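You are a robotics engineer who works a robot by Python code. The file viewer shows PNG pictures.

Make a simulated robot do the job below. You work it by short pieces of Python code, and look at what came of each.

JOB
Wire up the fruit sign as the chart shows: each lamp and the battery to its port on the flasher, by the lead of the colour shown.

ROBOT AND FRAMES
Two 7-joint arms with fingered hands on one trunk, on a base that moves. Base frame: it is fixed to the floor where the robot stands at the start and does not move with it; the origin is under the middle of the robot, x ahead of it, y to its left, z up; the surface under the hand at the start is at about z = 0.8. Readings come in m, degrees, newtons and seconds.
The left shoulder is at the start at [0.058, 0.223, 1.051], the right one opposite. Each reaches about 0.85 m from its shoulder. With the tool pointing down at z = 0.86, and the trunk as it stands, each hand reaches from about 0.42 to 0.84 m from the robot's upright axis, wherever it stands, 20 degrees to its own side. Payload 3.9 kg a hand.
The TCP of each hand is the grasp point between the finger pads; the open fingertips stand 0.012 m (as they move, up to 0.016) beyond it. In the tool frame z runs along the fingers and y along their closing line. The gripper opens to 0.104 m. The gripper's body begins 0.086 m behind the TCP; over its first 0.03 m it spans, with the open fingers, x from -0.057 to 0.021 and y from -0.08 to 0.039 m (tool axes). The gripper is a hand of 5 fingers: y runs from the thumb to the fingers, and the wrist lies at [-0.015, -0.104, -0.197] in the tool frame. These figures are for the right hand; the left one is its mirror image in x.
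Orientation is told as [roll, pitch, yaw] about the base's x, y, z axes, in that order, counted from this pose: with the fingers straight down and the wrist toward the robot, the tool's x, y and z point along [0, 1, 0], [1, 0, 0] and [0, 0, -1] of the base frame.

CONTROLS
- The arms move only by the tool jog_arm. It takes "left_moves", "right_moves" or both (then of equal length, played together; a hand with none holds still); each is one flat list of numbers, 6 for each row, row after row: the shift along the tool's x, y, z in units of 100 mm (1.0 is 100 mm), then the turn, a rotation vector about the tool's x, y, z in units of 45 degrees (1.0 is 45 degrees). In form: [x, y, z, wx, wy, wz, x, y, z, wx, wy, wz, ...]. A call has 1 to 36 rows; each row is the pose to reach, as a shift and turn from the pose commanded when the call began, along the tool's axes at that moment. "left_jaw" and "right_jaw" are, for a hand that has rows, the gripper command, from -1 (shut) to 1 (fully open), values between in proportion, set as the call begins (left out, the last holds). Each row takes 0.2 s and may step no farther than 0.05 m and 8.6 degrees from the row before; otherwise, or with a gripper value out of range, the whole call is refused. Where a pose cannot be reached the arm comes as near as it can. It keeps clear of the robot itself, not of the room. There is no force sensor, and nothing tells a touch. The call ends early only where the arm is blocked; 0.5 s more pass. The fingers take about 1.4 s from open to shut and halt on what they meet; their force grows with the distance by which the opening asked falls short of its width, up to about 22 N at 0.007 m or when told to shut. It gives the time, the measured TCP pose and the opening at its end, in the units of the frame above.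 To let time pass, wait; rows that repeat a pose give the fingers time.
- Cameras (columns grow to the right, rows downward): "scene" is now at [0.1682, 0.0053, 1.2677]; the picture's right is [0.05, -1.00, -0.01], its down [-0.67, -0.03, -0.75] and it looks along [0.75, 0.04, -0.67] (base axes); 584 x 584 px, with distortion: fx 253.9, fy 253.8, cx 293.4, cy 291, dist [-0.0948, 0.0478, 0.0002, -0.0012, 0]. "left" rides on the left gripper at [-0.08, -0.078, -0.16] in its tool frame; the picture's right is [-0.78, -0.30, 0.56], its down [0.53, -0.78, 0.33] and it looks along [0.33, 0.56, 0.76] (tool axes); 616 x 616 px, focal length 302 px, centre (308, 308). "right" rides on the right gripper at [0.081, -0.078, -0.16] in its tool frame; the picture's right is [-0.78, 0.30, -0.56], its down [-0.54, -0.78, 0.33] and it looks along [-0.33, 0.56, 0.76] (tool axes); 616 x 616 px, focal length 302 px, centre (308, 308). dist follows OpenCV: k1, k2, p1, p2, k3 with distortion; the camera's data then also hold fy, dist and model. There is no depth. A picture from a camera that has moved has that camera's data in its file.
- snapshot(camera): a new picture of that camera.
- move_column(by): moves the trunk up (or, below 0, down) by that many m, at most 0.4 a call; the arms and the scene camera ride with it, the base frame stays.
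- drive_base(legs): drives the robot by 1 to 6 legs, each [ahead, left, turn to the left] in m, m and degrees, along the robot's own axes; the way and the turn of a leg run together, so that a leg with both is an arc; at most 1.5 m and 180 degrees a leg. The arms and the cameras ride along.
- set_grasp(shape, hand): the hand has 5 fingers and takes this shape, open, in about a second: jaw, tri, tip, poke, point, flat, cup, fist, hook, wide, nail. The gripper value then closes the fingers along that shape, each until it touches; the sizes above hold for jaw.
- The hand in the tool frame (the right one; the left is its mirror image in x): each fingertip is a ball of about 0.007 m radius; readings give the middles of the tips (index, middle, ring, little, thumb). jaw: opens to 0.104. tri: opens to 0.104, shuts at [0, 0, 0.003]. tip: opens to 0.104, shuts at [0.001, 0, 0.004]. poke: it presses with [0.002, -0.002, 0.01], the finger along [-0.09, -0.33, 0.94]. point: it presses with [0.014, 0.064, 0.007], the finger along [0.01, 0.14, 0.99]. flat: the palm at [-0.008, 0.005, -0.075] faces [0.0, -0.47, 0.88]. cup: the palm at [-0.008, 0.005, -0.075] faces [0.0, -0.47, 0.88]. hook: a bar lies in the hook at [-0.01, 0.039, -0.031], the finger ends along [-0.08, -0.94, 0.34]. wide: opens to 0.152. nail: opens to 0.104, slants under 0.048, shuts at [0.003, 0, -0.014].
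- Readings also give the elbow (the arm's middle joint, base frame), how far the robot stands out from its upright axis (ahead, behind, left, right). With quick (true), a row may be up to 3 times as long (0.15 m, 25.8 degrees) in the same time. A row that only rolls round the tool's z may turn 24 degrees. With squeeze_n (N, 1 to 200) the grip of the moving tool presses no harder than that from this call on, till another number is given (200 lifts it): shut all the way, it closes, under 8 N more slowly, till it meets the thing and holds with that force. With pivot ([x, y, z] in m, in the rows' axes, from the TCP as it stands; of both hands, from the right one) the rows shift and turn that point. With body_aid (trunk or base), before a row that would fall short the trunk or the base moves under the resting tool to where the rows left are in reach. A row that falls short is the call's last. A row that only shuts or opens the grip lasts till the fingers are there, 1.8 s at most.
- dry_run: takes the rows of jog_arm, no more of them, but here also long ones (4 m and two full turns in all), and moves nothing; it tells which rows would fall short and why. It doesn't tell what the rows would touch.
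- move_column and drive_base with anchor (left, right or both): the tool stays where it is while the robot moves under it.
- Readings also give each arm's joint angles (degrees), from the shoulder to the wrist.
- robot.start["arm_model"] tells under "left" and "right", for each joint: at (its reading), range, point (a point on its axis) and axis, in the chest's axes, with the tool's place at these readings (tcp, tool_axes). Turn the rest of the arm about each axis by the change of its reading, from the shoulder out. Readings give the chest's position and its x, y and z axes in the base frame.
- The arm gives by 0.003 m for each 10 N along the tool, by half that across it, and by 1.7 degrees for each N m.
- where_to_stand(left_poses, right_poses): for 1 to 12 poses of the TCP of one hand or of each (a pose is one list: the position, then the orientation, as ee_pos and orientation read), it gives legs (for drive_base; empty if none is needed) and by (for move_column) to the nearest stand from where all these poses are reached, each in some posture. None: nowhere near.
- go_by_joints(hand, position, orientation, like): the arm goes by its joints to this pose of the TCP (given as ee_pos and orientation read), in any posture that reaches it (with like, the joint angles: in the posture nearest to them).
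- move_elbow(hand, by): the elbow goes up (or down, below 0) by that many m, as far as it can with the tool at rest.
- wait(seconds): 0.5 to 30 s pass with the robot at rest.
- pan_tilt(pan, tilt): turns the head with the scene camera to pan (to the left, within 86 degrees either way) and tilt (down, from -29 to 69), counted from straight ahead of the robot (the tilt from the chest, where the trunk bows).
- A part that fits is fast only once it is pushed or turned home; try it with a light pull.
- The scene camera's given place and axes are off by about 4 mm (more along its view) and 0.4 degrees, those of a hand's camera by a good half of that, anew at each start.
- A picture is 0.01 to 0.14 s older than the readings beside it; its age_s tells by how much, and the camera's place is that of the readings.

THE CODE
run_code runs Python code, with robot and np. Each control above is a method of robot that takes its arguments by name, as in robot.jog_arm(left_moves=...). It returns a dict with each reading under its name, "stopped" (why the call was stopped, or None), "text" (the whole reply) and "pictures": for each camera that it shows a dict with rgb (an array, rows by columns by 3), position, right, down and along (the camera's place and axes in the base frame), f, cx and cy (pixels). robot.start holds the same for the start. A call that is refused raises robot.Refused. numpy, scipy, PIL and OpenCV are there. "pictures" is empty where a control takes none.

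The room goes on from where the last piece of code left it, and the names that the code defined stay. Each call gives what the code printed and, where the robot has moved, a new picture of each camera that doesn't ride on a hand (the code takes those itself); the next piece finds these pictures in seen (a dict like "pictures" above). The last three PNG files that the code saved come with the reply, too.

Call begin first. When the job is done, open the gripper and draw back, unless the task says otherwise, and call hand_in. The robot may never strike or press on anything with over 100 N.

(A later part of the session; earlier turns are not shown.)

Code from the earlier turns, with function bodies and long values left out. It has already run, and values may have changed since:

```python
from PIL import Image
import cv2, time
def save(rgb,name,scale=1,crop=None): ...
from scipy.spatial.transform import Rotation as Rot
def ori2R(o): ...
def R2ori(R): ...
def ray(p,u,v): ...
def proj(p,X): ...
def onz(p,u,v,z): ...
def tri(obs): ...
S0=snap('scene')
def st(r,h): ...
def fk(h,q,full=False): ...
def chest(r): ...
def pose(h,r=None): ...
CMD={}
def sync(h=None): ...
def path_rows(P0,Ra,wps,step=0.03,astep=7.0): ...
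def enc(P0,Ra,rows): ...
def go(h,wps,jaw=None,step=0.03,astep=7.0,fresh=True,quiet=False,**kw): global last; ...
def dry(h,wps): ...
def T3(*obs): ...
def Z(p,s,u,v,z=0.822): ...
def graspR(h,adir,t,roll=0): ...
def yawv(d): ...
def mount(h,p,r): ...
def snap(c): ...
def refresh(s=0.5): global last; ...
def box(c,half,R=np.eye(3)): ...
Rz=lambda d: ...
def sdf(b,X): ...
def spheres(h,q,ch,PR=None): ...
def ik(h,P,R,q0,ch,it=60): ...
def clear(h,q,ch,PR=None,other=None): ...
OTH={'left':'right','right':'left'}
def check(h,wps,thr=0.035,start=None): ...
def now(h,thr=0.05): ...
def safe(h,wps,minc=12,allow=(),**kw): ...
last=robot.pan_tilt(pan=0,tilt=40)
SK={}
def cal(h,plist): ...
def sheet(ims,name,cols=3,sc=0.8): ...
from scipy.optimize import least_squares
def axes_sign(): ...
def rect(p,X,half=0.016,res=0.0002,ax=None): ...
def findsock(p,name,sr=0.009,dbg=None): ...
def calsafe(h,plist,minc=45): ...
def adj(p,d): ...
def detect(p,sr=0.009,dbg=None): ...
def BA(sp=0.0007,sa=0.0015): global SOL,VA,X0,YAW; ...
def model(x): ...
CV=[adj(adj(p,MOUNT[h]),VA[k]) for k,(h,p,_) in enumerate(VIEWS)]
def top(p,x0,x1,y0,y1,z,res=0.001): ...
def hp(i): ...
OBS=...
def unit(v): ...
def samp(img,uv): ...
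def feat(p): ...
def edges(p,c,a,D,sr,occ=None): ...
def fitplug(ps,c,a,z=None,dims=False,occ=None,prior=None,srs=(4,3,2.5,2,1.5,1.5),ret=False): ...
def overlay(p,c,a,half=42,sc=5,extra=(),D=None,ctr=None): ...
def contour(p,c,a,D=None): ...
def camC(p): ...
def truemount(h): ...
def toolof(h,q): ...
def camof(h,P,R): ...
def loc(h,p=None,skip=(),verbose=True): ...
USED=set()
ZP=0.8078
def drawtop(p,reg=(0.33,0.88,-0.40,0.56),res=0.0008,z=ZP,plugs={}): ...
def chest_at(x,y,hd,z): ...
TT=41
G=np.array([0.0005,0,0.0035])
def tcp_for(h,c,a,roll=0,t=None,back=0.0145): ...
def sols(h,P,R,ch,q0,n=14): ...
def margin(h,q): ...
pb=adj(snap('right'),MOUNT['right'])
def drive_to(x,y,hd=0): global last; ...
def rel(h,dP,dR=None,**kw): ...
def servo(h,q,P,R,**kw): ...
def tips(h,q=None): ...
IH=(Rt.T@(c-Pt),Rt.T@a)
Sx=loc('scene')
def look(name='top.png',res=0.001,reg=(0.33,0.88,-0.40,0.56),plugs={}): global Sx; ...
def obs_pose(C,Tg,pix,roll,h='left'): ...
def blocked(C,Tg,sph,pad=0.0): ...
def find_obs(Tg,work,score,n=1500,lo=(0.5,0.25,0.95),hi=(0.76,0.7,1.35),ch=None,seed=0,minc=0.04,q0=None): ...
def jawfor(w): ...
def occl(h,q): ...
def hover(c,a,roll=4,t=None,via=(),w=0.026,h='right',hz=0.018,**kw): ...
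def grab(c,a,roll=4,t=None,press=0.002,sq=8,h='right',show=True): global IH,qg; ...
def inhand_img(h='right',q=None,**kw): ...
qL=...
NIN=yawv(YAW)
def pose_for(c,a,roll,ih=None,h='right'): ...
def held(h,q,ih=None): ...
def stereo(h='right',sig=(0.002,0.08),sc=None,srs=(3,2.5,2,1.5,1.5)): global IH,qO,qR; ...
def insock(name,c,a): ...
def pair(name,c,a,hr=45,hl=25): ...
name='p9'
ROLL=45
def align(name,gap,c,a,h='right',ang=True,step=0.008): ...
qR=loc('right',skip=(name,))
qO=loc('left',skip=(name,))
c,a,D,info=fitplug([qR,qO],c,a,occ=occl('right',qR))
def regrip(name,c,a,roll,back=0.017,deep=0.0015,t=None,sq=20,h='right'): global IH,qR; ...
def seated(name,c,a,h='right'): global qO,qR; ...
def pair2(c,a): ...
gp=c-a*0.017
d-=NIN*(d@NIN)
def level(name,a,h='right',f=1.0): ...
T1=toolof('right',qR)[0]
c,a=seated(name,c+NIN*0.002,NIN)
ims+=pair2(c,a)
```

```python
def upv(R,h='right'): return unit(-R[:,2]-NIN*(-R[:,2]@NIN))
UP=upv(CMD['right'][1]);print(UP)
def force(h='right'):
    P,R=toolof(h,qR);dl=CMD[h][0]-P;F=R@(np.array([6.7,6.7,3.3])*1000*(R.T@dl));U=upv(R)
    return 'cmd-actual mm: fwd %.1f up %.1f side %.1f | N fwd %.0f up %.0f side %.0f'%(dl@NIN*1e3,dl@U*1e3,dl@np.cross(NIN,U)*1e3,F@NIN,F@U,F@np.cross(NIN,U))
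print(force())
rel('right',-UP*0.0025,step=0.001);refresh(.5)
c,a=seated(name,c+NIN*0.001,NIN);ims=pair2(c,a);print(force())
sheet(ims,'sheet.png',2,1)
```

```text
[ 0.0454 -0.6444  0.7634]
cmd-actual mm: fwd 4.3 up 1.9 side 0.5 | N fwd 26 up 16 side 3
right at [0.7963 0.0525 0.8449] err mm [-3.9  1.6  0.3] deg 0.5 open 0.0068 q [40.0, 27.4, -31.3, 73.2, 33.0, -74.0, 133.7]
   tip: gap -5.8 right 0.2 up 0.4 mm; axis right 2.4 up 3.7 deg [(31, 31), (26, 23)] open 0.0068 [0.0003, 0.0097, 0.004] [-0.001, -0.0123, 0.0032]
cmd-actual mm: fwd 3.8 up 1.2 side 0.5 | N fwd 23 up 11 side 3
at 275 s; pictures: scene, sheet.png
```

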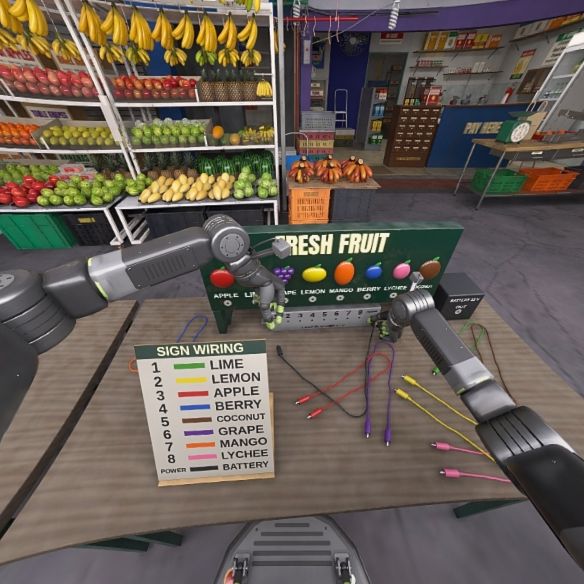

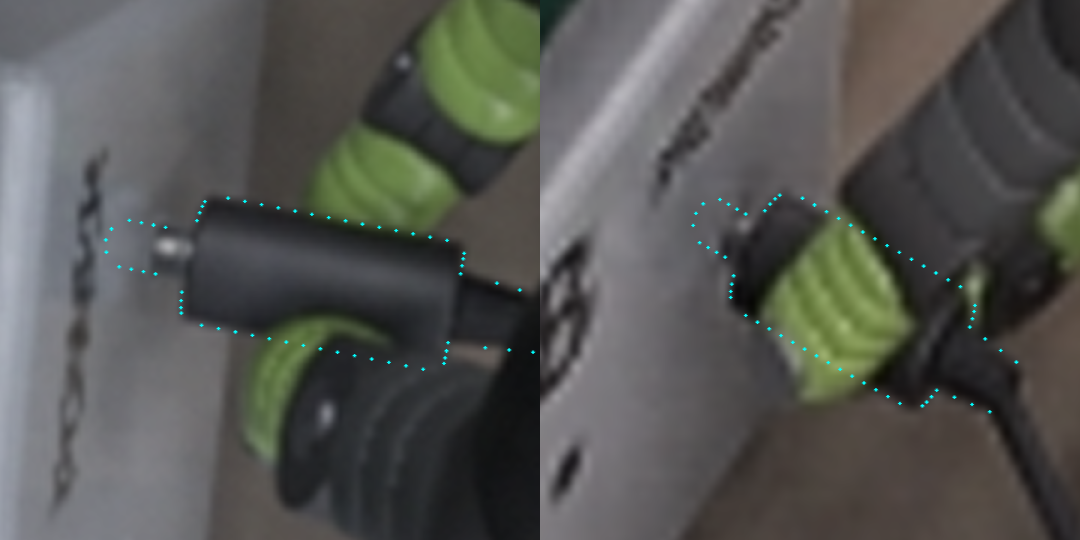

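```python
rel('right',UP*0.002,step=0.001,quiet=True)
c,a=seated(name,c,NIN);print(force())
def twist(name,angs,fwd=0.0,h='right',astep=4):
    P,R=CMD[h];Pm,Rm=toolof(h,qR);off=P-Pm;o=SK[name];w=[]
    for i,an in enumerate(angs):
        for s in np.linspace(angs[i-1] if i else 0,an,4)[1:]:
            dR=Rot.from_rotvec(NIN*np.radians(s)).as_matrix()
            w.append((o+dR@(Pm-o)+dR@off+NIN*fwd*(i+1)/len(angs),dR@R))
    return go(h,w,fresh=False,astep=astep,quiet=True)
twist(name,[12,-10,0],0.001);refresh(.5)
c,a=seated(name,c+NIN*0.002,NIN);ims=pair2(c,a);print(force())
sheet(ims,'sheet.png',2,1)
```

```text
tip: gap -5.8 right 0.3 up 0.4 mm; axis right 3.4 up 2.9 deg [(29, 29), (26, 26)] open 0.0063 [0.0003, 0.0097, 0.004] [-0.0004, -0.0121, 0.0029]
cmd-actual mm: fwd 4.1 up 3.1 side 0.9 | N fwd 27 up 21 side 6
   tip: gap -8.5 right 0.2 up 0.0 mm; axis right 2.7 up -0.7 deg [(30, 29), (25, 23)] open 0.006 [0.0003, 0.0097, 0.004] [0.001, -0.0117, 0.0035]
cmd-actual mm: fwd 3.0 up 2.2 side 1.4 | N fwd 20 up 15 side 9
at 279 s; pictures: scene, sheet.png
```

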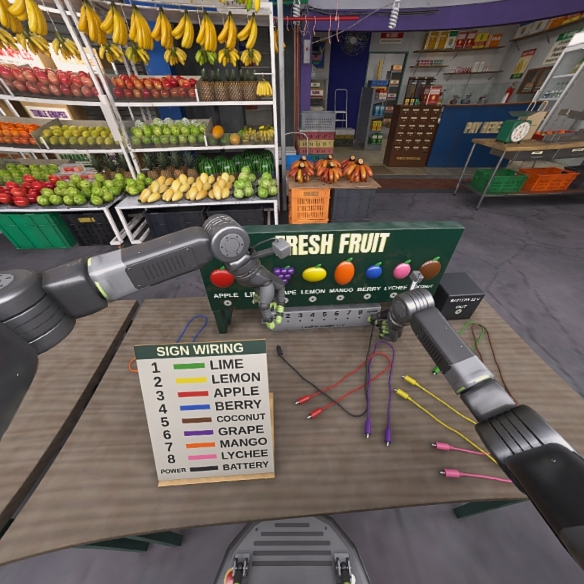

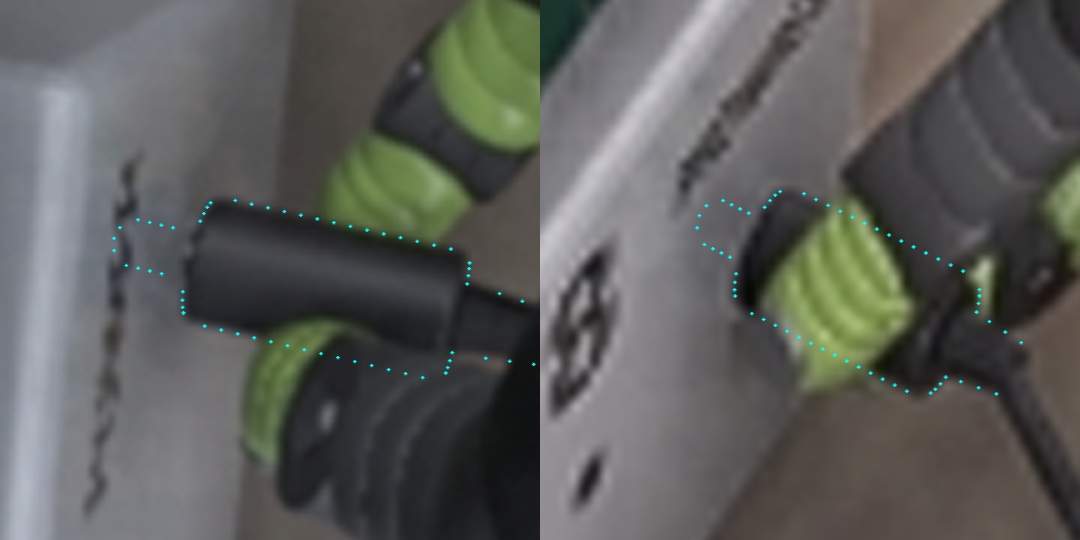

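```python
twist(name,[12,-10,0],0.003);refresh(.5)
c,a=seated(name,c+NIN*0.001,NIN);ims=pair2(c,a);print(force())
twist(name,[10,-10,0],0.0005);refresh(.5)
c,a=seated(name,c,NIN);ims+=pair2(c,a);print(force())
sheet(ims,'sheet.png',2,1)
```

```text
tip: gap -10.5 right 0.1 up -0.0 mm; axis right 0.3 up -0.3 deg [(31, 30), (25, 19)] open 0.0059 [0.0003, 0.0097, 0.004] [0.0003, -0.012, 0.0027]
cmd-actual mm: fwd 3.4 up 1.7 side 0.5 | N fwd 22 up 13 side 3
   tip: gap -10.5 right 0.0 up -0.1 mm; axis right 0.1 up -0.6 deg [(31, 30), (24, 20)] open 0.0058 [0.0003, 0.0097, 0.004] [0.0003, -0.012, 0.0027]
cmd-actual mm: fwd 3.5 up 1.8 side 0.6 | N fwd 22 up 14 side 4
at 286 s; pictures: scene, sheet.png
```

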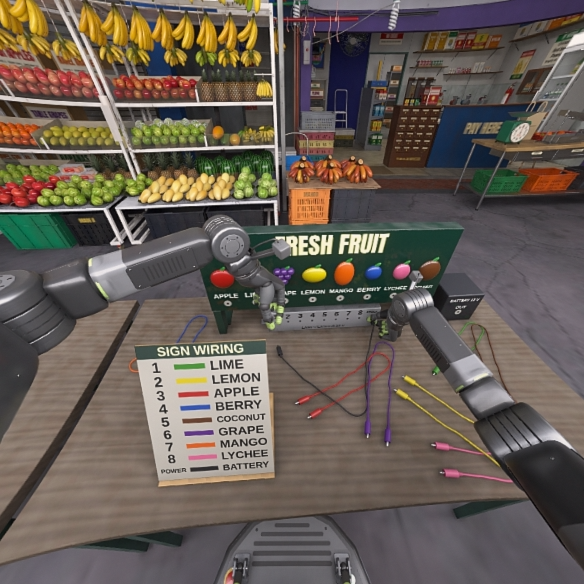

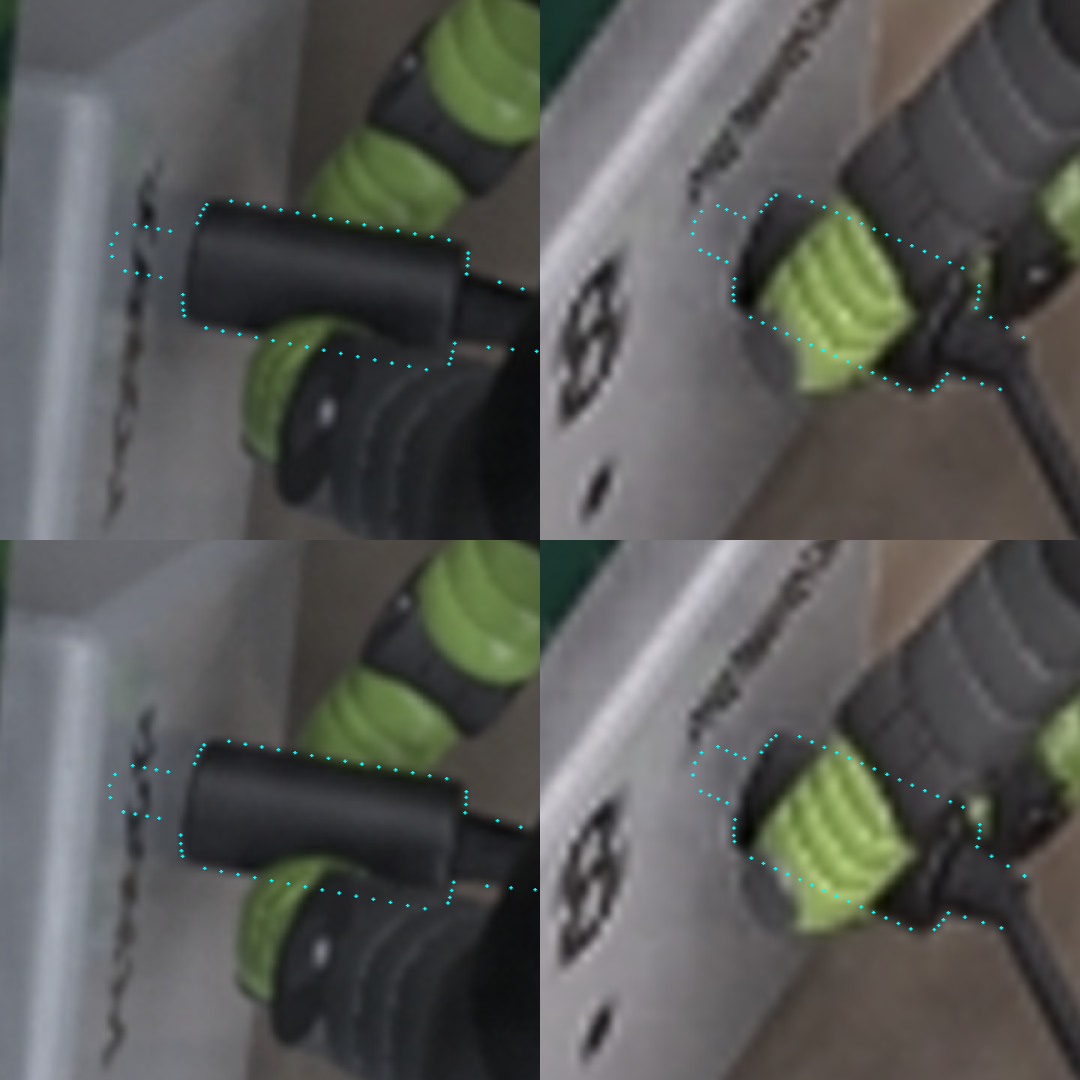

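```python
def unload(extra=0.0,h='right'):
    P,R=toolof(h,qR);rel(h,P-CMD[h][0]+NIN*extra,step=0.002,quiet=True)
unload(-0.0005);c,a=seated(name,c,NIN);print(force())
rel('right',-NIN*0.001,quiet=True);refresh(1);c,a=seated(name,c,NIN);print(force())
rel('right',NIN*0.003,quiet=True);c,a=seated(name,c,NIN);print(force())
unload(0.0);rel('right',[0,0,0],jaw=jawfor(0.026),quiet=True);refresh(1)
c,a=seated(name,c,NIN);sheet(pair2(c,a),'sheet.png',2,1)
```

```text
tip: gap -10.4 right 0.2 up 0.0 mm; axis right 1.3 up -0.3 deg [(30, 30), (25, 24)] open 0.0062 [0.0003, 0.0097, 0.004] [0.001, -0.0122, 0.0029]
cmd-actual mm: fwd 0.6 up 0.8 side 0.5 | N fwd 4 up 4 side 4
   tip: gap -10.3 right 0.4 up 0.1 mm; axis right 2.6 up -0.1 deg [(31, 31), (24, 22)] open 0.0066 [0.0011, 0.009, 0.0036] [0.0009, -0.0121, 0.0034]
cmd-actual mm: fwd 0.0 up 1.6 side 0.3 | N fwd 3 up 7 side 2
   tip: gap -10.2 right 0.3 up 0.0 mm; axis right 2.6 up 0.0 deg [(31, 31), (22, 18)] open 0.0074 [0.0011, 0.009, 0.0036] [0.0016, -0.0123, 0.0031]
cmd-actual mm: fwd 2.5 up 1.6 side 0.2 | N fwd 16 up 12 side 1
   tip: gap -10.1 right 0.4 up 0.2 mm; axis right 2.9 up 1.0 deg [(46, 43), (19, 19)] open 0.0272 [0.0004, 0.0204, 0.0041] [0.0001, -0.0204, 0.0032]
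at 292 s; pictures: scene, sheet.png
```

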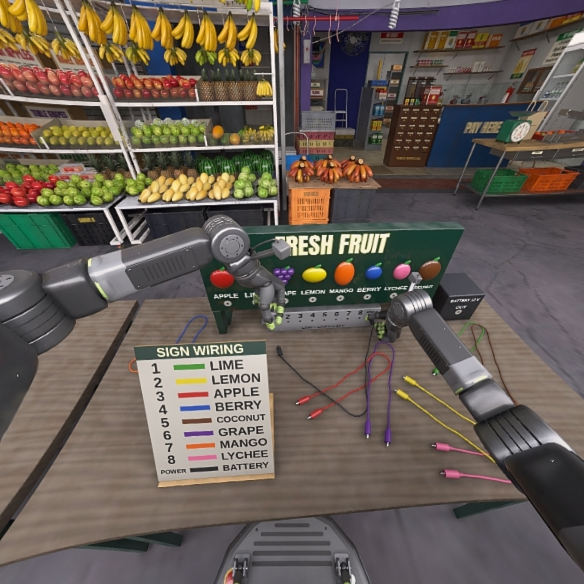

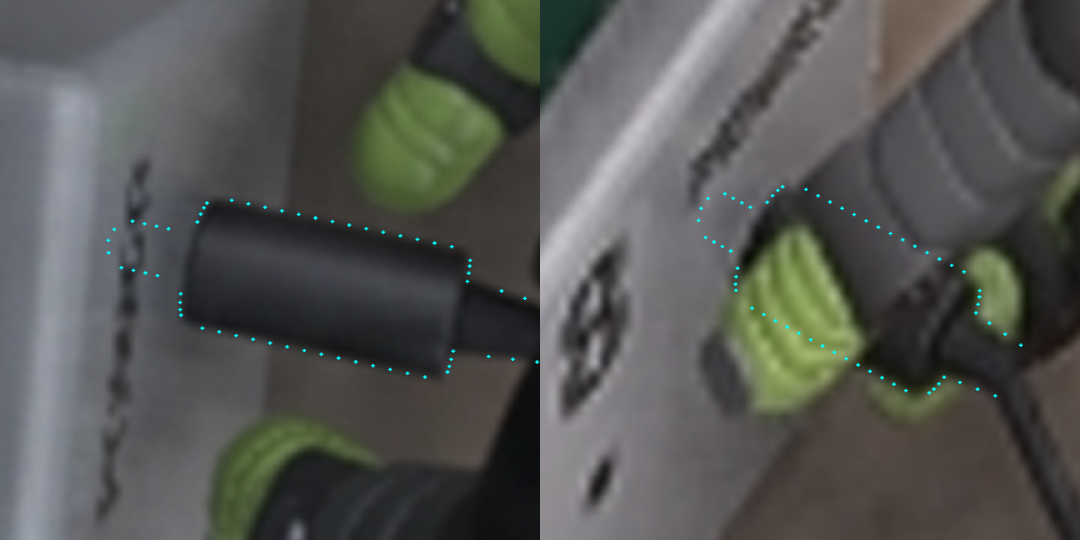

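```python
USED.add('p9')
def retreat(h='right',up=0.035,back=0.05):
    U=upv(CMD[h][1]);P,R=CMD[h]
    return go(h,[(P+U*0.02-NIN*0.003,R),(P+U*up-NIN*back+[0,0,0.02],R)],fresh=False,step=0.01,quiet=True)
retreat()
safe('right',[(np.array([0.66,0.02,0.96]),graspR('right',yawv(25),41,20))])
look()
qO=loc('left');save(qO['rgb'],'left.png',1.5)
print('legs',Z(S0,2,225,975,0),Z(S0,2,160,980,0),Z(S0,2,800,958,0))
```

```text
right at [0.6596 0.0208 0.9586] err mm [-0.4  0.8 -1.4] deg 0.3 open 0.0272 q [26.3, 55.4, -30.0, 121.3, 31.6, -81.0, 127.5]
  loc left 10 of 10 [ 0.6  2.1 -1.2] [-0.01  0.07  0.01]
legs [0.3434 0.7693 0.    ] [0.3343 0.895  0.    ] [ 0.4223 -0.4221  0.    ]
at 296 s; pictures: scene, top.png, left.png
```

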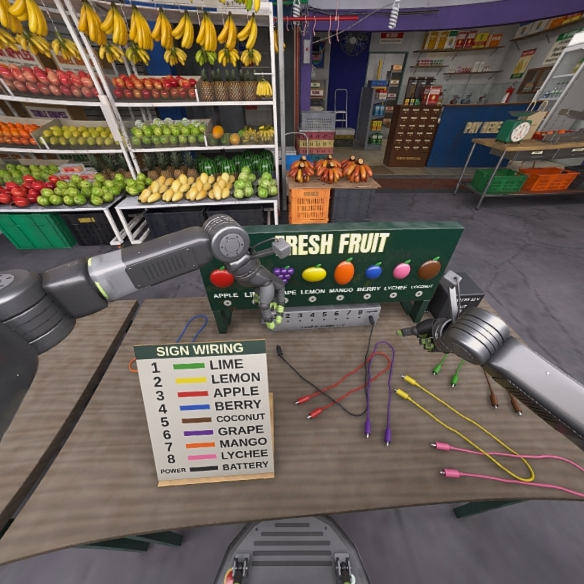

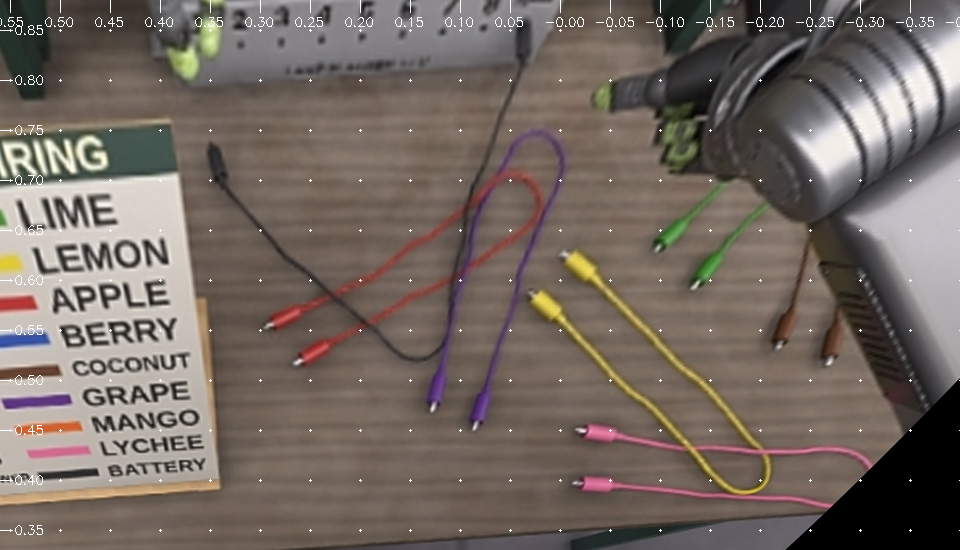

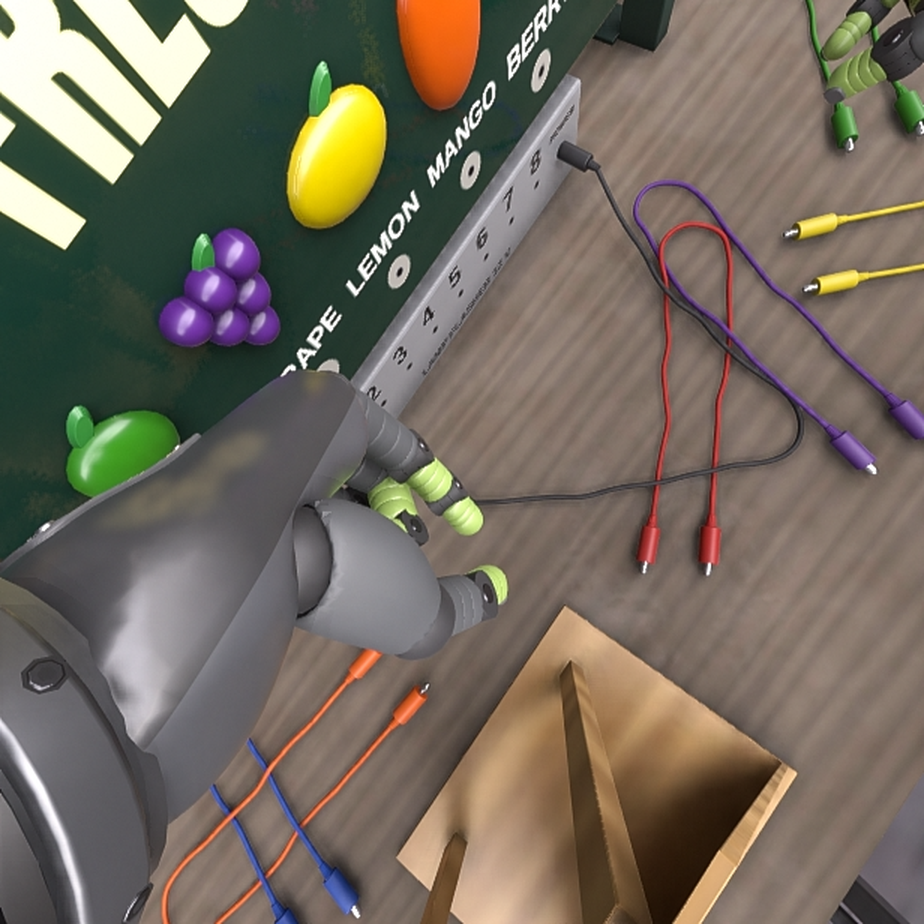

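```python
OBSL=pose('left');print(OBSL[0],R2ori(OBSL[1]),last['robot x, y, heading'])
safe('left',[(OBSL[0]+[0,0.03,0.2],OBSL[1]),(OBSL[0]+[-0.05,0.2,0.26],OBSL[1])],minc=35)
look();qO=loc('left')
c,a,D,info=fitplug([Sx],[0.729,0.347,ZP],yawv(12),z=ZP);print(c,a,info)
def grips(c,a,h='right',ch=None,ts=(41,25,10,-10,-25,-35)):
    ch=ch or chest(last);oth=spheres(OTH[h],last[OTH[h]+'_joint angles'],chest(last))
    for fl in (1,-1):
        for t in ts:
            cc=c if fl==1 else c-a*0.029
            P,R=tcp_for(h,cc,a*fl,0,t);q=np.array(last[h+'_joint angles']);P0,R0_=pose(h)
            for Pi,Ri in path_rows(P0,R0_,[(P,R)],0.1,25): q,e=ik(h,Pi,Ri,q,ch)
            cl=clear(h,q,ch,(P,R),oth)
            print(fl,t,'e %.3f'%e,np.round(q),{k[0]+':'+v[1]:round(v[0]*1000) for k,v in cl.items() if v[0]<.03 and k!=('table','tips')})
grips(c,a)
```

```text
[0.6496 0.3421 1.0075] [-17.   21.4 -27.3] [0.1707, 0.3009, 0.1]
left at [0.5987 0.5418 1.265 ] err mm [-0.9 -0.3 -2.5] deg 0.0 open 0.0136 q [109.5, 48.9, -70.6, 82.8, 110.1, -104.9, 24.5]
  loc left 16 of 16 [-0.5  1.5 -0.6] [-0.02 -0.01  0.09]
[0.729  0.3469 0.8078] [0.9631 0.2691 0.    ] [(50, 48)]
1 41 e 0.000 [ 42.  -8. -70.  63. -16. -93. 152.] {'table:palm': 21, 'chart:fore': -37, 'strut:wrist': -77}
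1 25 e 0.000 [ 49. -12. -69.  54.  -2. -97. 141.] {'chart:fore': -30, 'strut:fore': -49}
1 10 e 0.000 [ 57. -20. -67.  34.  10. -97. 130.] {'sign:cam': 18, 'lamps:cam': -2, 'chart:fore': -37, 'strut:fore': -35}
1 -10 e 0.037 [ 68. -23. -90.  20.  47. -97. 118.] {'sign:cam': -41, 'lamps:camwire': -26, 'chart:fore': -33, 'strut:fore': 1}
1 -25 e 0.077 [  71.  -23.  -96.   17.   57. -101.  110.] {'sign:camarm': -35, 'lamps:wrist': -45, 'flasher:imcp': 21, 'flasher:palm2': 23, 'legL:cam': 9, 'chart:fore': -25, 'strut:fore': 18}
1 -35 e 0.103 [  68.  -23.  -85.   16.   49. -108.  101.] {'sign:tbase': 22, 'sign:wrist': -56, 'lamps:wrist': -56, 'flasher:imcp': 10, 'flasher:palm2': 4, 'legL:wrist': 7, 'chart:fore': -19, 'strut:fore': 11}
-1 41 e 0.219 [ 63.   8. -73.  14. 121. -84. -42.] {'table:palm': 21, 'sign:tbase': 12, 'sign:cuff': -41, 'lamps:cam': -33, 'flasher:tbase': -8, 'flasher:palm2': -50}
-1 25 e 0.165 [ 67.  -7. -74.  14. 103. -84. -68.] {'sign:tbase': 17, 'sign:wrist': -65, 'lamps:wrist': -45, 'flasher:tbase': 13, 'flasher:palm2': -23}
-1 10 e 0.067 [ 77. -22. -66.   2. 108. -86. -95.] {'sign:wrist': -47, 'lamps:wrist': -67, 'flasher:lit': 25, 'flasher:palm2': 6}
-1 -10 e 0.000 [  87.   -4. -147.   43.    7.   43.   68.] {'sign:wrist': 21, 'lamps:wrist': 1}
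-1 -25 e 0.101 [ 84. -23. 147.  61. -62. -68. 172.] {}
-1 -35 e 0.075 [ 83. -23. 147.  57. -60. -66. 172.] {}
at 300 s; pictures: scene, top.png
```

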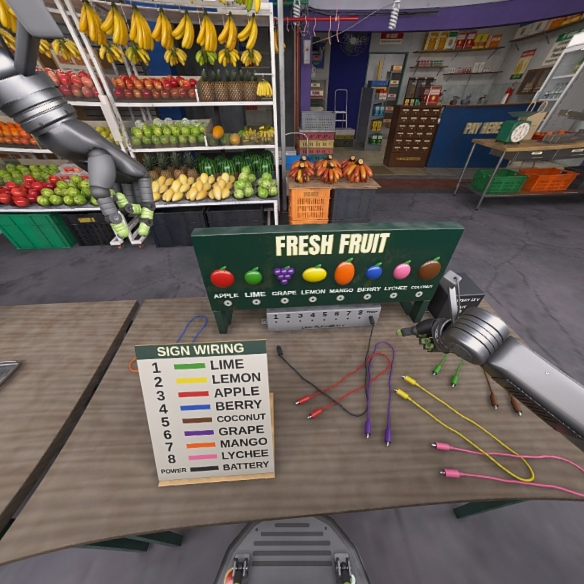

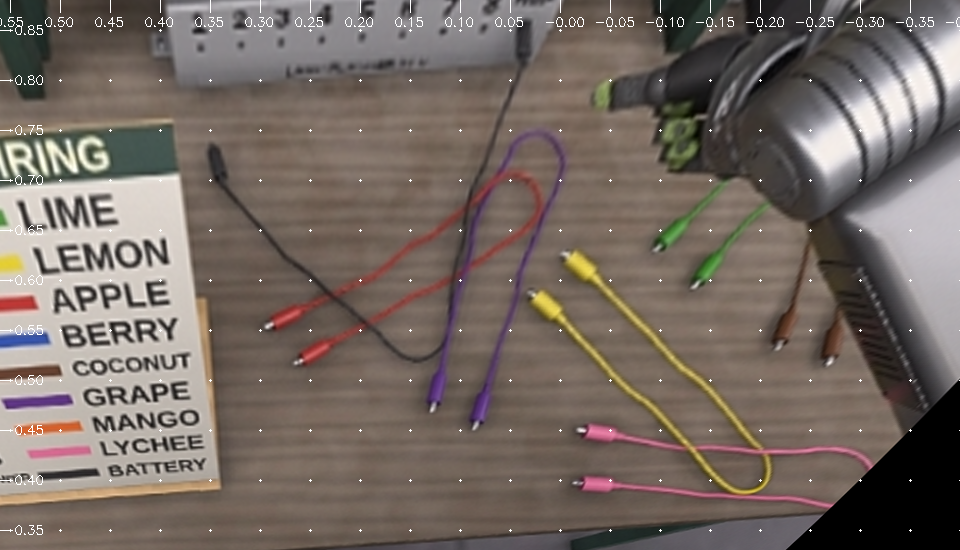

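```python
def params(R,h='right'):
    """yaw,t,roll of a tool frame (roll 0 assumed small or axis level)"""
    def f(x): return Rot.from_matrix(graspR(h,yawv(x[0]),x[1],x[2]).T@R).as_rotvec()
    best=min((least_squares(f,[y,30,0]) for y in (0,90,180,-90)),key=lambda s:s.cost+1e-6*abs(s.x[2])+1e-6*abs(s.x[1]-20))
    x=best.x;lo=-60 if h=='right' else -300;x[0]=(x[0]-lo)%360+lo;return x
def via(h,P1,yaw,t,roll=0,start=None):
    P0,R0_=start or pose(h);x0=params(R0_,h);x1=np.array([yaw,t,roll],float);n=int(np.ceil(np.abs(x1-x0).max()/30))+0
    n=max(n,1)
    return [(P0+(np.array(P1)-P0)*k/n,graspR(h,yawv(x[0]),x[1],x[2])) for k in range(1,n+1) for x in [x0+(x1-x0)*k/n]]
ay=np.degrees(np.arctan2(a[1],a[0]))
for t in (-15,-25,-35):
    P,R=tcp_for('right',c-a*0.029,-a,4,t)
    w=via('right',[0.62,0.1,0.98],120,10);w+=via('right',[0.66,0.25,0.93],ay+180,t,4,w[-1]);w+=[(P+[0,0,0.06],R),(P,R)]
    print(t,check('right',w,.04),dry('right',w).split('\n')[0])
```

```text
-15 ({'table:itip': -3, 'lamps:wrist': 21}, np.float64(0.0), array([ 57.,   6., -63.,  52.,  79., -61., -79.])) right hand would fall short: row 14, 15, 16, 17 (row 14: joint 6, 7 at its end (1 is at the shoulder); short by 0.011 m and 140.0 degrees; another posture of the arm reaches the last pose; with body_aid the robot looks for a place from which the rows are in reach)
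-25 ({'table:itip': -3}, np.float64(0.0), array([ 53.,  11., -65.,  64.,  73., -53., -78.])) right hand would fall short: row 14, 15, 16, 17 (row 14: joint 6, 7 at its end (1 is at the shoulder); short by 0.01 m and 130.0 degrees; another posture of the arm reaches the last pose; with body_aid the robot looks for a place from which the rows are in reach)
-35 ({'table:itip': -3}, np.float64(0.0), array([ 51.,  16., -68.,  72.,  68., -43., -77.])) right hand would fall short: row 14, 15, 16, 17 (row 14: joint 6, 7 at its end (1 is at the shoulder); short by 0.009 m and 117.0 degrees; another posture of the arm reaches the last pose; with body_aid the robot looks for a place from which the rows are in reach)
at 300 s; pictures: scene
```

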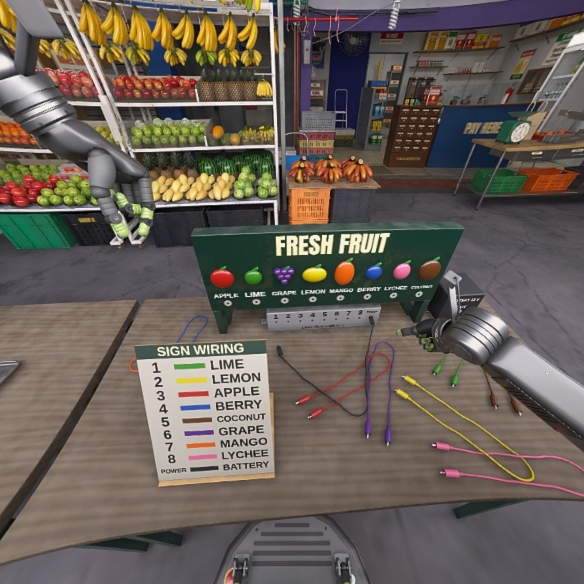

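```python
safe('right',via('right',[0.62,0.1,0.98],120,10))
t=-28;cf,af=c-a*0.028,-a
P,R=tcp_for('right',cf,af,4,t)
w=via('right',[0.66,0.25,0.93],ay+180,t,4)+[(P+[0,0,0.06],R),(P+[0,0,0.018],R)]
if safe('right',w,jaw=jawfor(0.028),allow=('table:itip',)):
    print(now('right'))
    qR=loc('right');qO=loc('left');c,a,D,info=fitplug([qR],c,a,z=ZP,occ=occl('right',qR));print(c,a,info)
    sheet([qR['rgb'],overlay(qR,c,a,50,6)],'sheet.png',2,1)
```

```text
right at [0.6206 0.0996 0.9798] err mm [ 0.6 -0.4 -0.2] deg 0.3 open 0.0272 q [46.0, 57.5, -43.0, 113.7, 70.8, -66.5, 18.1]
  clearance {'table:itip': 15}
right at [0.7161 0.3434 0.8276] err mm [ 1.3  0.2 -1.5] deg 0.1 open 0.0287 q [52.9, 13.8, -63.8, 69.7, 70.5, -52.3, -75.4]
{'table:itip': 14}
  loc right 2 of 2 [-0.3 -0.8  1.4] [ 0.02 -0.01  0.01]
  loc left 16 of 16 [-0.2  2.3 -1.1] [ 0.05  0.02 -0.06]
[0.7298 0.3475 0.8078] [ 0.9595  0.2816 -0.    ] [(44, 39)]
at 310 s; pictures: scene, sheet.png
```

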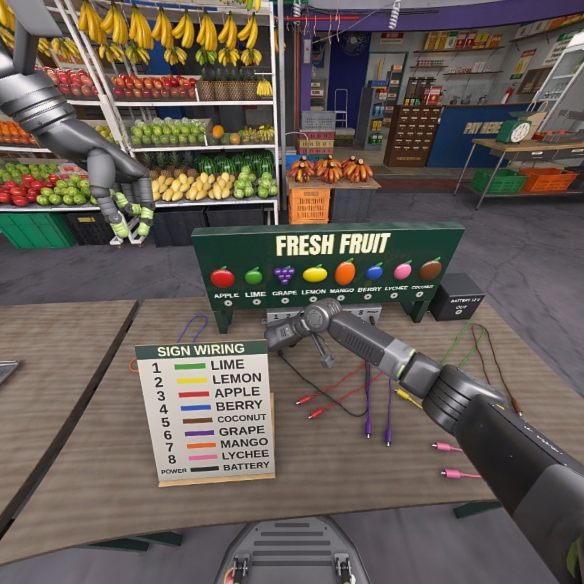

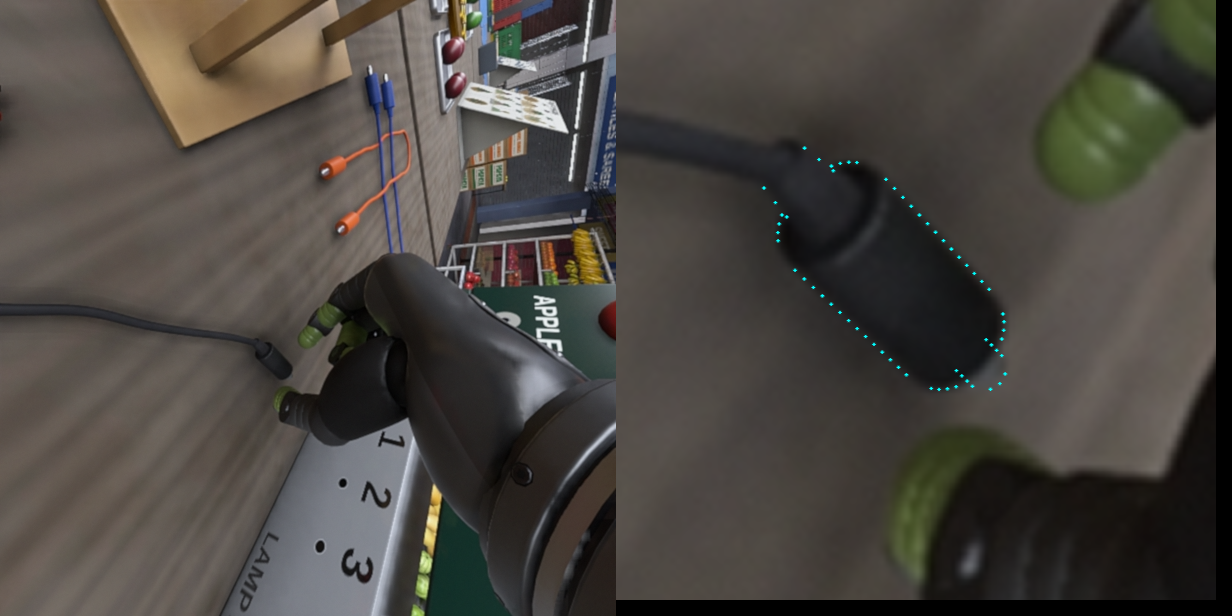

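```python
def grab(c,a,roll=3,t=None,press=0.0015,sq=8,h='right',flip=False):
    global IH,qg
    roll=roll if h=='right' else -roll
    tf=lambda c,a:tcp_for(h,c-a*0.028,-a,roll,t,0.014) if flip else tcp_for(h,c,a,roll,t,BACK)
    q=loc(h,verbose=False);c,a,D,info=fitplug([q],c,a,z=ZP,occ=occl(h,q));print('  plug',c,a,info,'n',q['n'])
    ims=[overlay(q,c,a,45,5)]
    P,R=tf(c,a)
    servo(h,q,P+[0,0,0.006],R,step=0.008,quiet=True)
    q=loc(h,verbose=False);c,a,D,info=fitplug([q],c,a,z=ZP,occ=occl(h,q));print('  plug',c,a,info,'n',q['n'])
    P,R=tf(c,a)
    servo(h,q,P+[0,0,0.0025],R,step=0.008,jaw=jawfor(0.020),quiet=True)
    rel(h,[0,0,-0.002-press],quiet=True)
    q=loc(h,verbose=False);print('  tool err before closing',np.round((toolof(h,q)[0]-P)*1000,1));ims.append(overlay(q,c,a,45,5))
    rel(h,[0,0,0],jaw=-1,squeeze_n=sq,quiet=True);refresh(1.0)
    q=qg=loc(h,verbose=False);Pt,Rt=toolof(h,q);print('  tool err closed',np.round((Pt-P)*1000,1),'open',last[h+'_opening'])
    c,a,D,info=fitplug([q],c,a,z=ZP,occ=occl(h,q));IH=(Rt.T@(c-Pt),Rt.T@a);print('  in hand',IH,info);ims.append(overlay(q,c,a,45,5))
    return ims
BACK=0.0155
def place(ctr,dyaw,h='right',lift=0.02,w=0.03,way=()):
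    P,R=CMD[h];R2=Rz(dyaw)@R;P2=np.array([ctr[0],ctr[1],P[2]])
    ok=safe(h,[(P+[0,0,lift],R)]+list(way)+[(P2+[0,0,lift],R2)],allow=('table:itip','table:ttip','table:idip'),step=0.015,fresh=False)
    if not ok: return False
    print('  open',last[h+'_opening'])
    rel(h,[0,0,-lift+0.003],step=0.006,quiet=True);rel(h,[0,0,0],jaw=jawfor(w),quiet=True);rel(h,[0,0,0.05],step=0.012,quiet=True);return True
ims=grab(c,a,t=-28,flip=True)
place([0.705,0.185],20)
safe('right',via('right',[0.62,0.05,0.98],120,10))
sheet(ims,'sheet.png',3,1);look()
```

```text
plug [0.7297 0.3475 0.8078] [ 0.96    0.2799 -0.    ] [(42, 39)] n 2
  plug [0.7298 0.3474 0.8078] [ 0.9596  0.2815 -0.0001] [(37, 34)] n 4
  tool err before closing [-0.3  0.3  2.7]
  tool err closed [0.1 1.4 2.7] open 0.0098
  in hand (array([-0.0104,  0.0009,  0.0124]), array([-0.8801, -0.0025,  0.4748])) [(28, 27)]
  clearance {'table:itip': 16}
right at [0.7057 0.1832 0.8314] err mm [ 0.7 -1.8  1.6] deg 0.2 open 0.0106 q [51.6, 29.6, -55.5, 66.8, 95.1, -70.8, -116.8]
  open 0.0106
right at [0.6197 0.0507 0.979 ] err mm [-0.3  0.7 -1. ] deg 0.2 open 0.0299 q [49.3, 66.3, -48.3, 110.8, 80.3, -60.0, 10.3]
at 326 s; pictures: scene, sheet.png, top.png
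```

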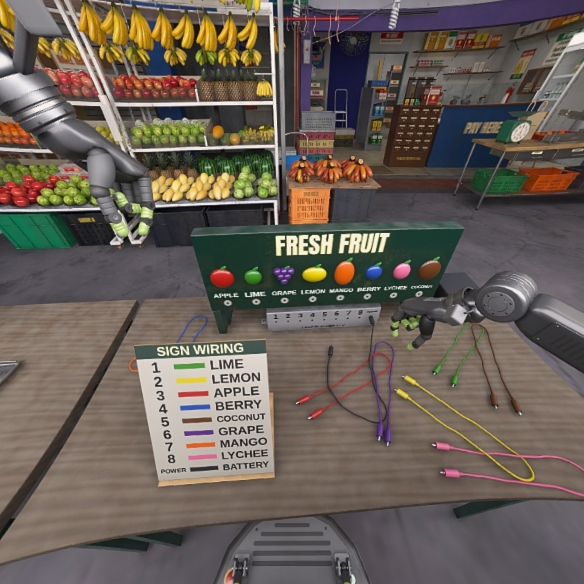

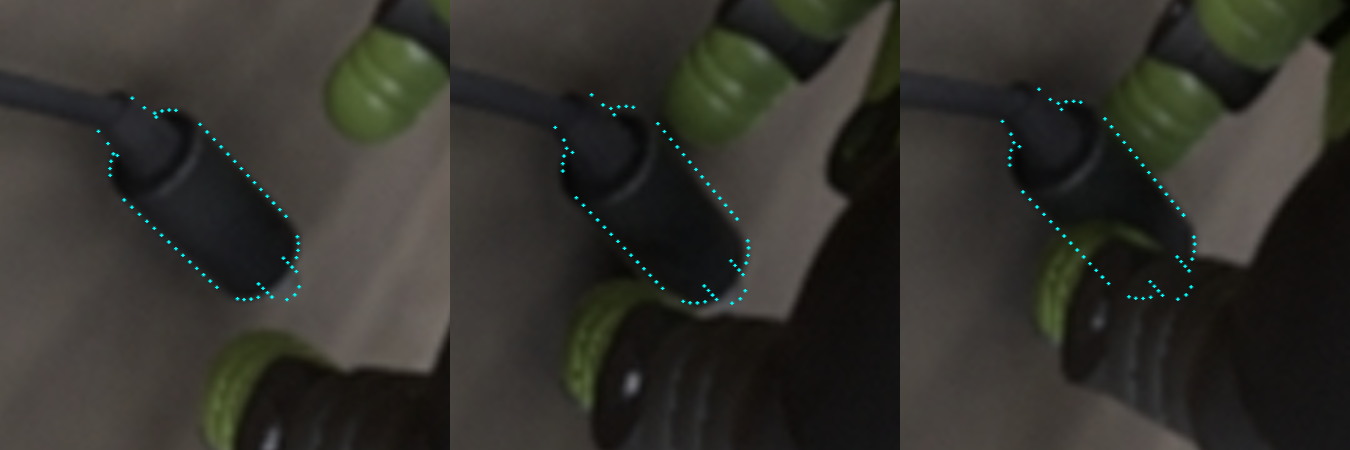

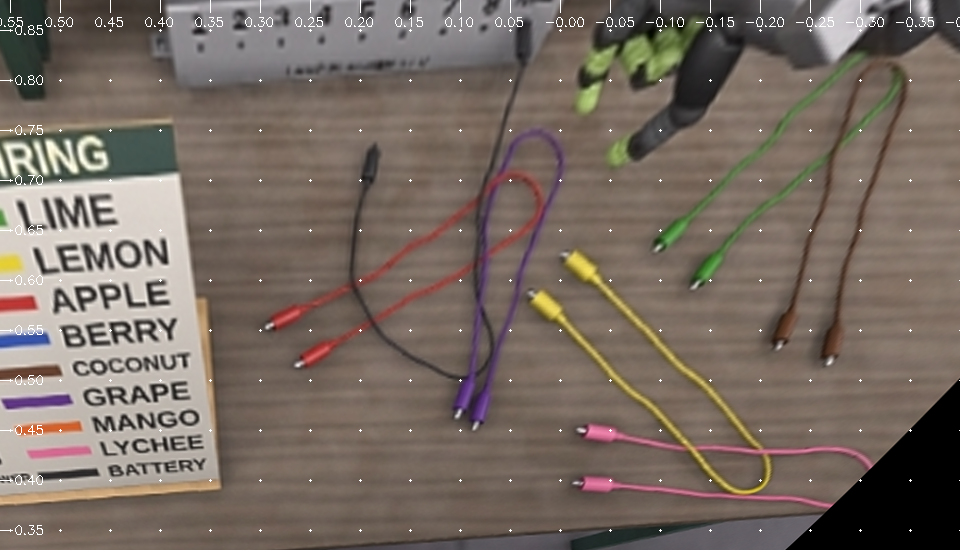

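```python
c,a,D,info=fitplug([Sx,loc('left')],[0.728,0.186,ZP],yawv(-10),z=ZP);print(c,a,info)
def stands(h,PR,opts,q0=None):
    for (x,y,hd,z) in opts:
        ch=chest_at(x,y,hd,z);L=sols(h,*PR,ch,q0 if q0 is not None else [45,30,-50,85,10,-80,140])
        if not L: print((x,y,hd,z),'none');continue
        q=max(L,key=lambda q:margin(h,q));cl=clear(h,q,ch,PR)
        print((x,y,hd,z),np.round(q),round(margin(h,q)),{k[0]+':'+v[1]:round(v[0]*1000) for k,v in cl.items() if v[0]<.04 and k[0] not in('table',)})
for t in (41,35):
    stands('right',tcp_for('right',c,a,3,t),[(0.17,0.3,0,1.21),(0.17,0.36,0,1.21),(0.17,0.42,0,1.21),(0.12,0.42,0,1.15),(0.17,0.42,0,1.26)])
```

```text
loc left 16 of 16 [-1.   0.8 -1.9] [ 0.02 -0.03 -0.05]
[0.7276 0.1868 0.8078] [ 0.977  -0.2132 -0.0001] [(50, 48), (50, 49)]
(0.17, 0.3, 0, 1.21) [  48.    6.  -73.   71.    1. -110.  171.] 1 {'chart:wrist': 25, 'strut:wrist': -1}
(0.17, 0.36, 0, 1.21) [  43.   14.  -65.   79.   -5. -108.  165.] 7 {'chart:wrist': 25, 'strut:wrist': -1}
(0.17, 0.42, 0, 1.21) [  34.   18.  -51.   84.  -14. -103.  154.] 12 {'chart:wrist': 25, 'strut:wrist': -1}
(0.12, 0.42, 0, 1.15) [  42.   14.  -44.   84.  -17. -106.  144.] 9 {'chart:wrist': 25, 'strut:wrist': -1}
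(0.17, 0.42, 0, 1.26) [ 31.  15. -53.  72. -15. -95. 159.] 10 {'chart:fore': 23, 'strut:wrist': -1}
(0.17, 0.3, 0, 1.21) [  51.    6.  -72.   70.    7. -110.  168.] 1 {'chart:wrist': 31, 'strut:wrist': 10}
(0.17, 0.36, 0, 1.21) [  49.   15.  -70.   78.    7. -109.  165.] 6 {'chart:wrist': 31, 'strut:wrist': 10}
(0.17, 0.42, 0, 1.21) [  34.   15.  -45.   83.  -15. -105.  146.] 10 {'chart:wrist': 31, 'strut:wrist': 10}
(0.12, 0.42, 0, 1.15) [  61.   24.  -72.   82.   17. -108.  162.] 7 {'chart:wrist': 31, 'strut:wrist': 10}
(0.17, 0.42, 0, 1.26) [ 37.  17. -58.  71.  -5. -97. 157.] 12 {'chart:fore': 31, 'strut:wrist': 10}
at 326 s; pictures: none, as the robot has not moved
```

```python
safe('right',via('right',[0.56,-0.04,0.93],100,25))
qR=loc('right');Image.fromarray(drawtop(qR,(0.43,0.80,-0.05,0.32),0.0004,z=0.804)).save('top.png')
```

```text
right at [ 0.56   -0.0416  0.9313] err mm [ 0.  -1.6  1.3] deg 0.1 open 0.0299 q [28.2, 89.6, -49.5, 111.1, 104.3, -29.3, 5.4]
  loc right 16 of 16 [-0.1  1.4  0.1] [ 0.03 -0.09  0.02]
at 328 s; pictures: scene, top.png
```

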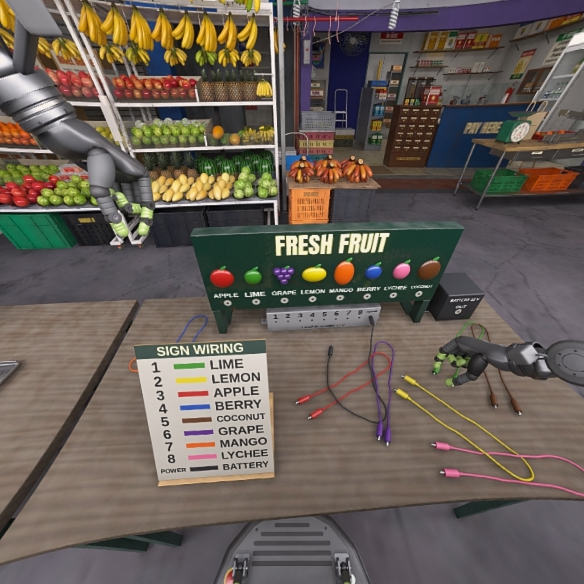

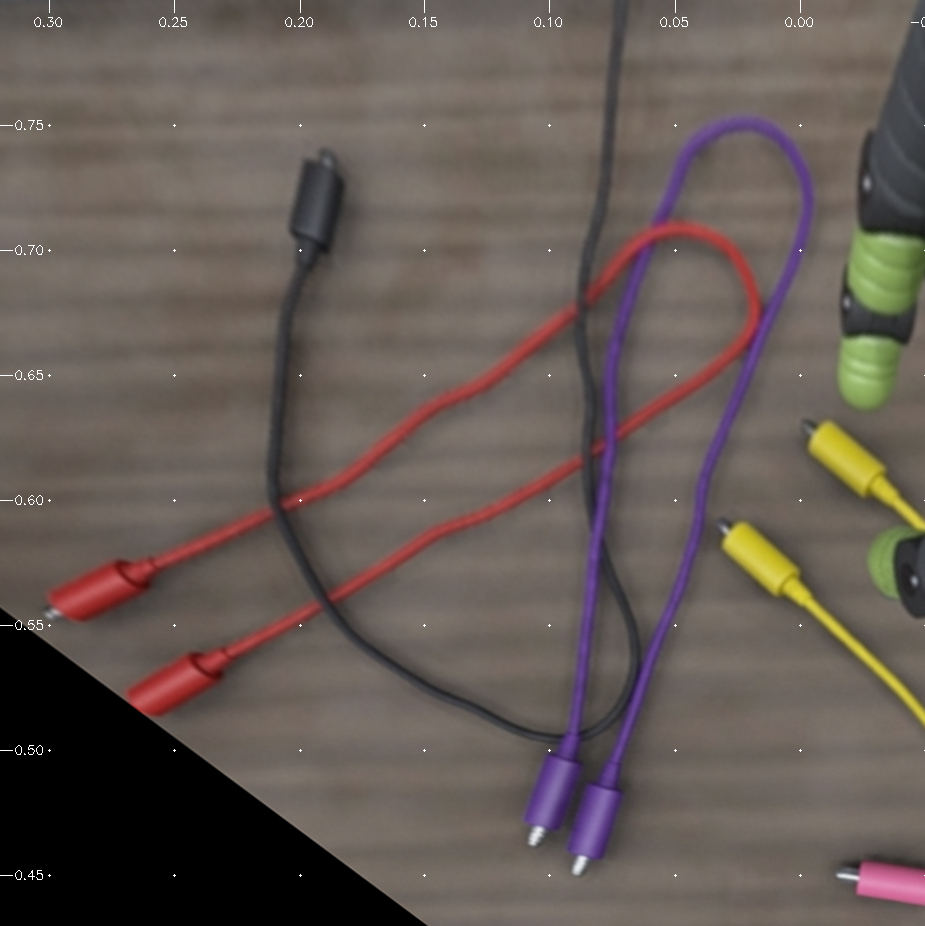

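```python
A1=CV[13];A0=CV[16];Sc=loc('scene');qb=adj(pb,np.zeros(6))
print('top right',T3((A1,1.7,930,940),(A0,1.5,396,497),(Sc,1,268,339)))
print('top left',T3((A1,1.7,559,598),(Sc,1,133.5,345)))
print('front right',T3((A1,1.7,795,992),(A0,1.5,665,737),(qL,1.5,797,772)))
print('rear right',T3((A1,1.7,944,817),(A0,1.5,556,542),(qL,1.5,566,607)))
print('rear left',T3((A1,1.7,699,629),(qL,1.5,398,860)))
print('strut r foot',T3((A1,1.7,870,795),(qL,1.5,570,663),(A0,1.5,542,584)))
print('strut l foot',T3((A1,1.7,717,677),(qL,1.5,459,838)))
im=cv2.resize(qb['rgb'],None,fx=3,fy=3,interpolation=cv2.INTER_CUBIC)
def drawbox(im,p,b,s,col):
    c,hf,R=b;V=np.array([[i,j,k] for i in(-1,1) for j in(-1,1) for k in(-1,1)]);U=(proj(p,c+(V*hf)@R.T)+.5)*s
    for i in range(8):
        for j in range(i):
            if np.abs(V[i]-V[j]).sum()==2: cv2.line(im,tuple(U[i].astype(int)),tuple(U[j].astype(int)),col,1)
for k,col in (('chart',(255,0,0)),('strut',(0,255,255)),('lamps',(255,255,0))): drawbox(im,qb,OBS[k],3,col)
save(im,'right.png',1,(1000,300,1848,950))
```

```text
loc scene 17 of 17 [-0.8  0.4 -0.2] [0.04 0.05 0.02]
top right (array([0.5512, 0.3498, 1.0689]), [array([1.3, 3.3]), array([ 2.6, -1.6]), array([-2. , -0.4])])
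top left (array([0.5335, 0.5912, 1.0686]), [array([-0.3, -0.2]), array([0.3, 0.1])])
front right (array([0.3928, 0.3402, 0.8063]), [array([-1.7, -0.2]), array([-0.1, -1.3]), array([ 0., -1.])])
rear right (array([0.5817, 0.3545, 0.805 ]), [array([-1.1, -0.5]), array([-0.3, -0.1]), array([ 0.7, -1.1])])
rear left (array([0.5641, 0.5899, 0.8134]), [array([ 0., -0.]), array([0., 0.])])
strut r foot (array([0.5527, 0.392 , 0.7922]), [array([0.5, 1.9]), array([-2.2, -0.1]), array([0. , 0.3])])
strut l foot (array([0.5396, 0.5442, 0.8124]), [array([-0.,  0.]), array([-0., -0.])])
at 328 s; pictures: right.png
```

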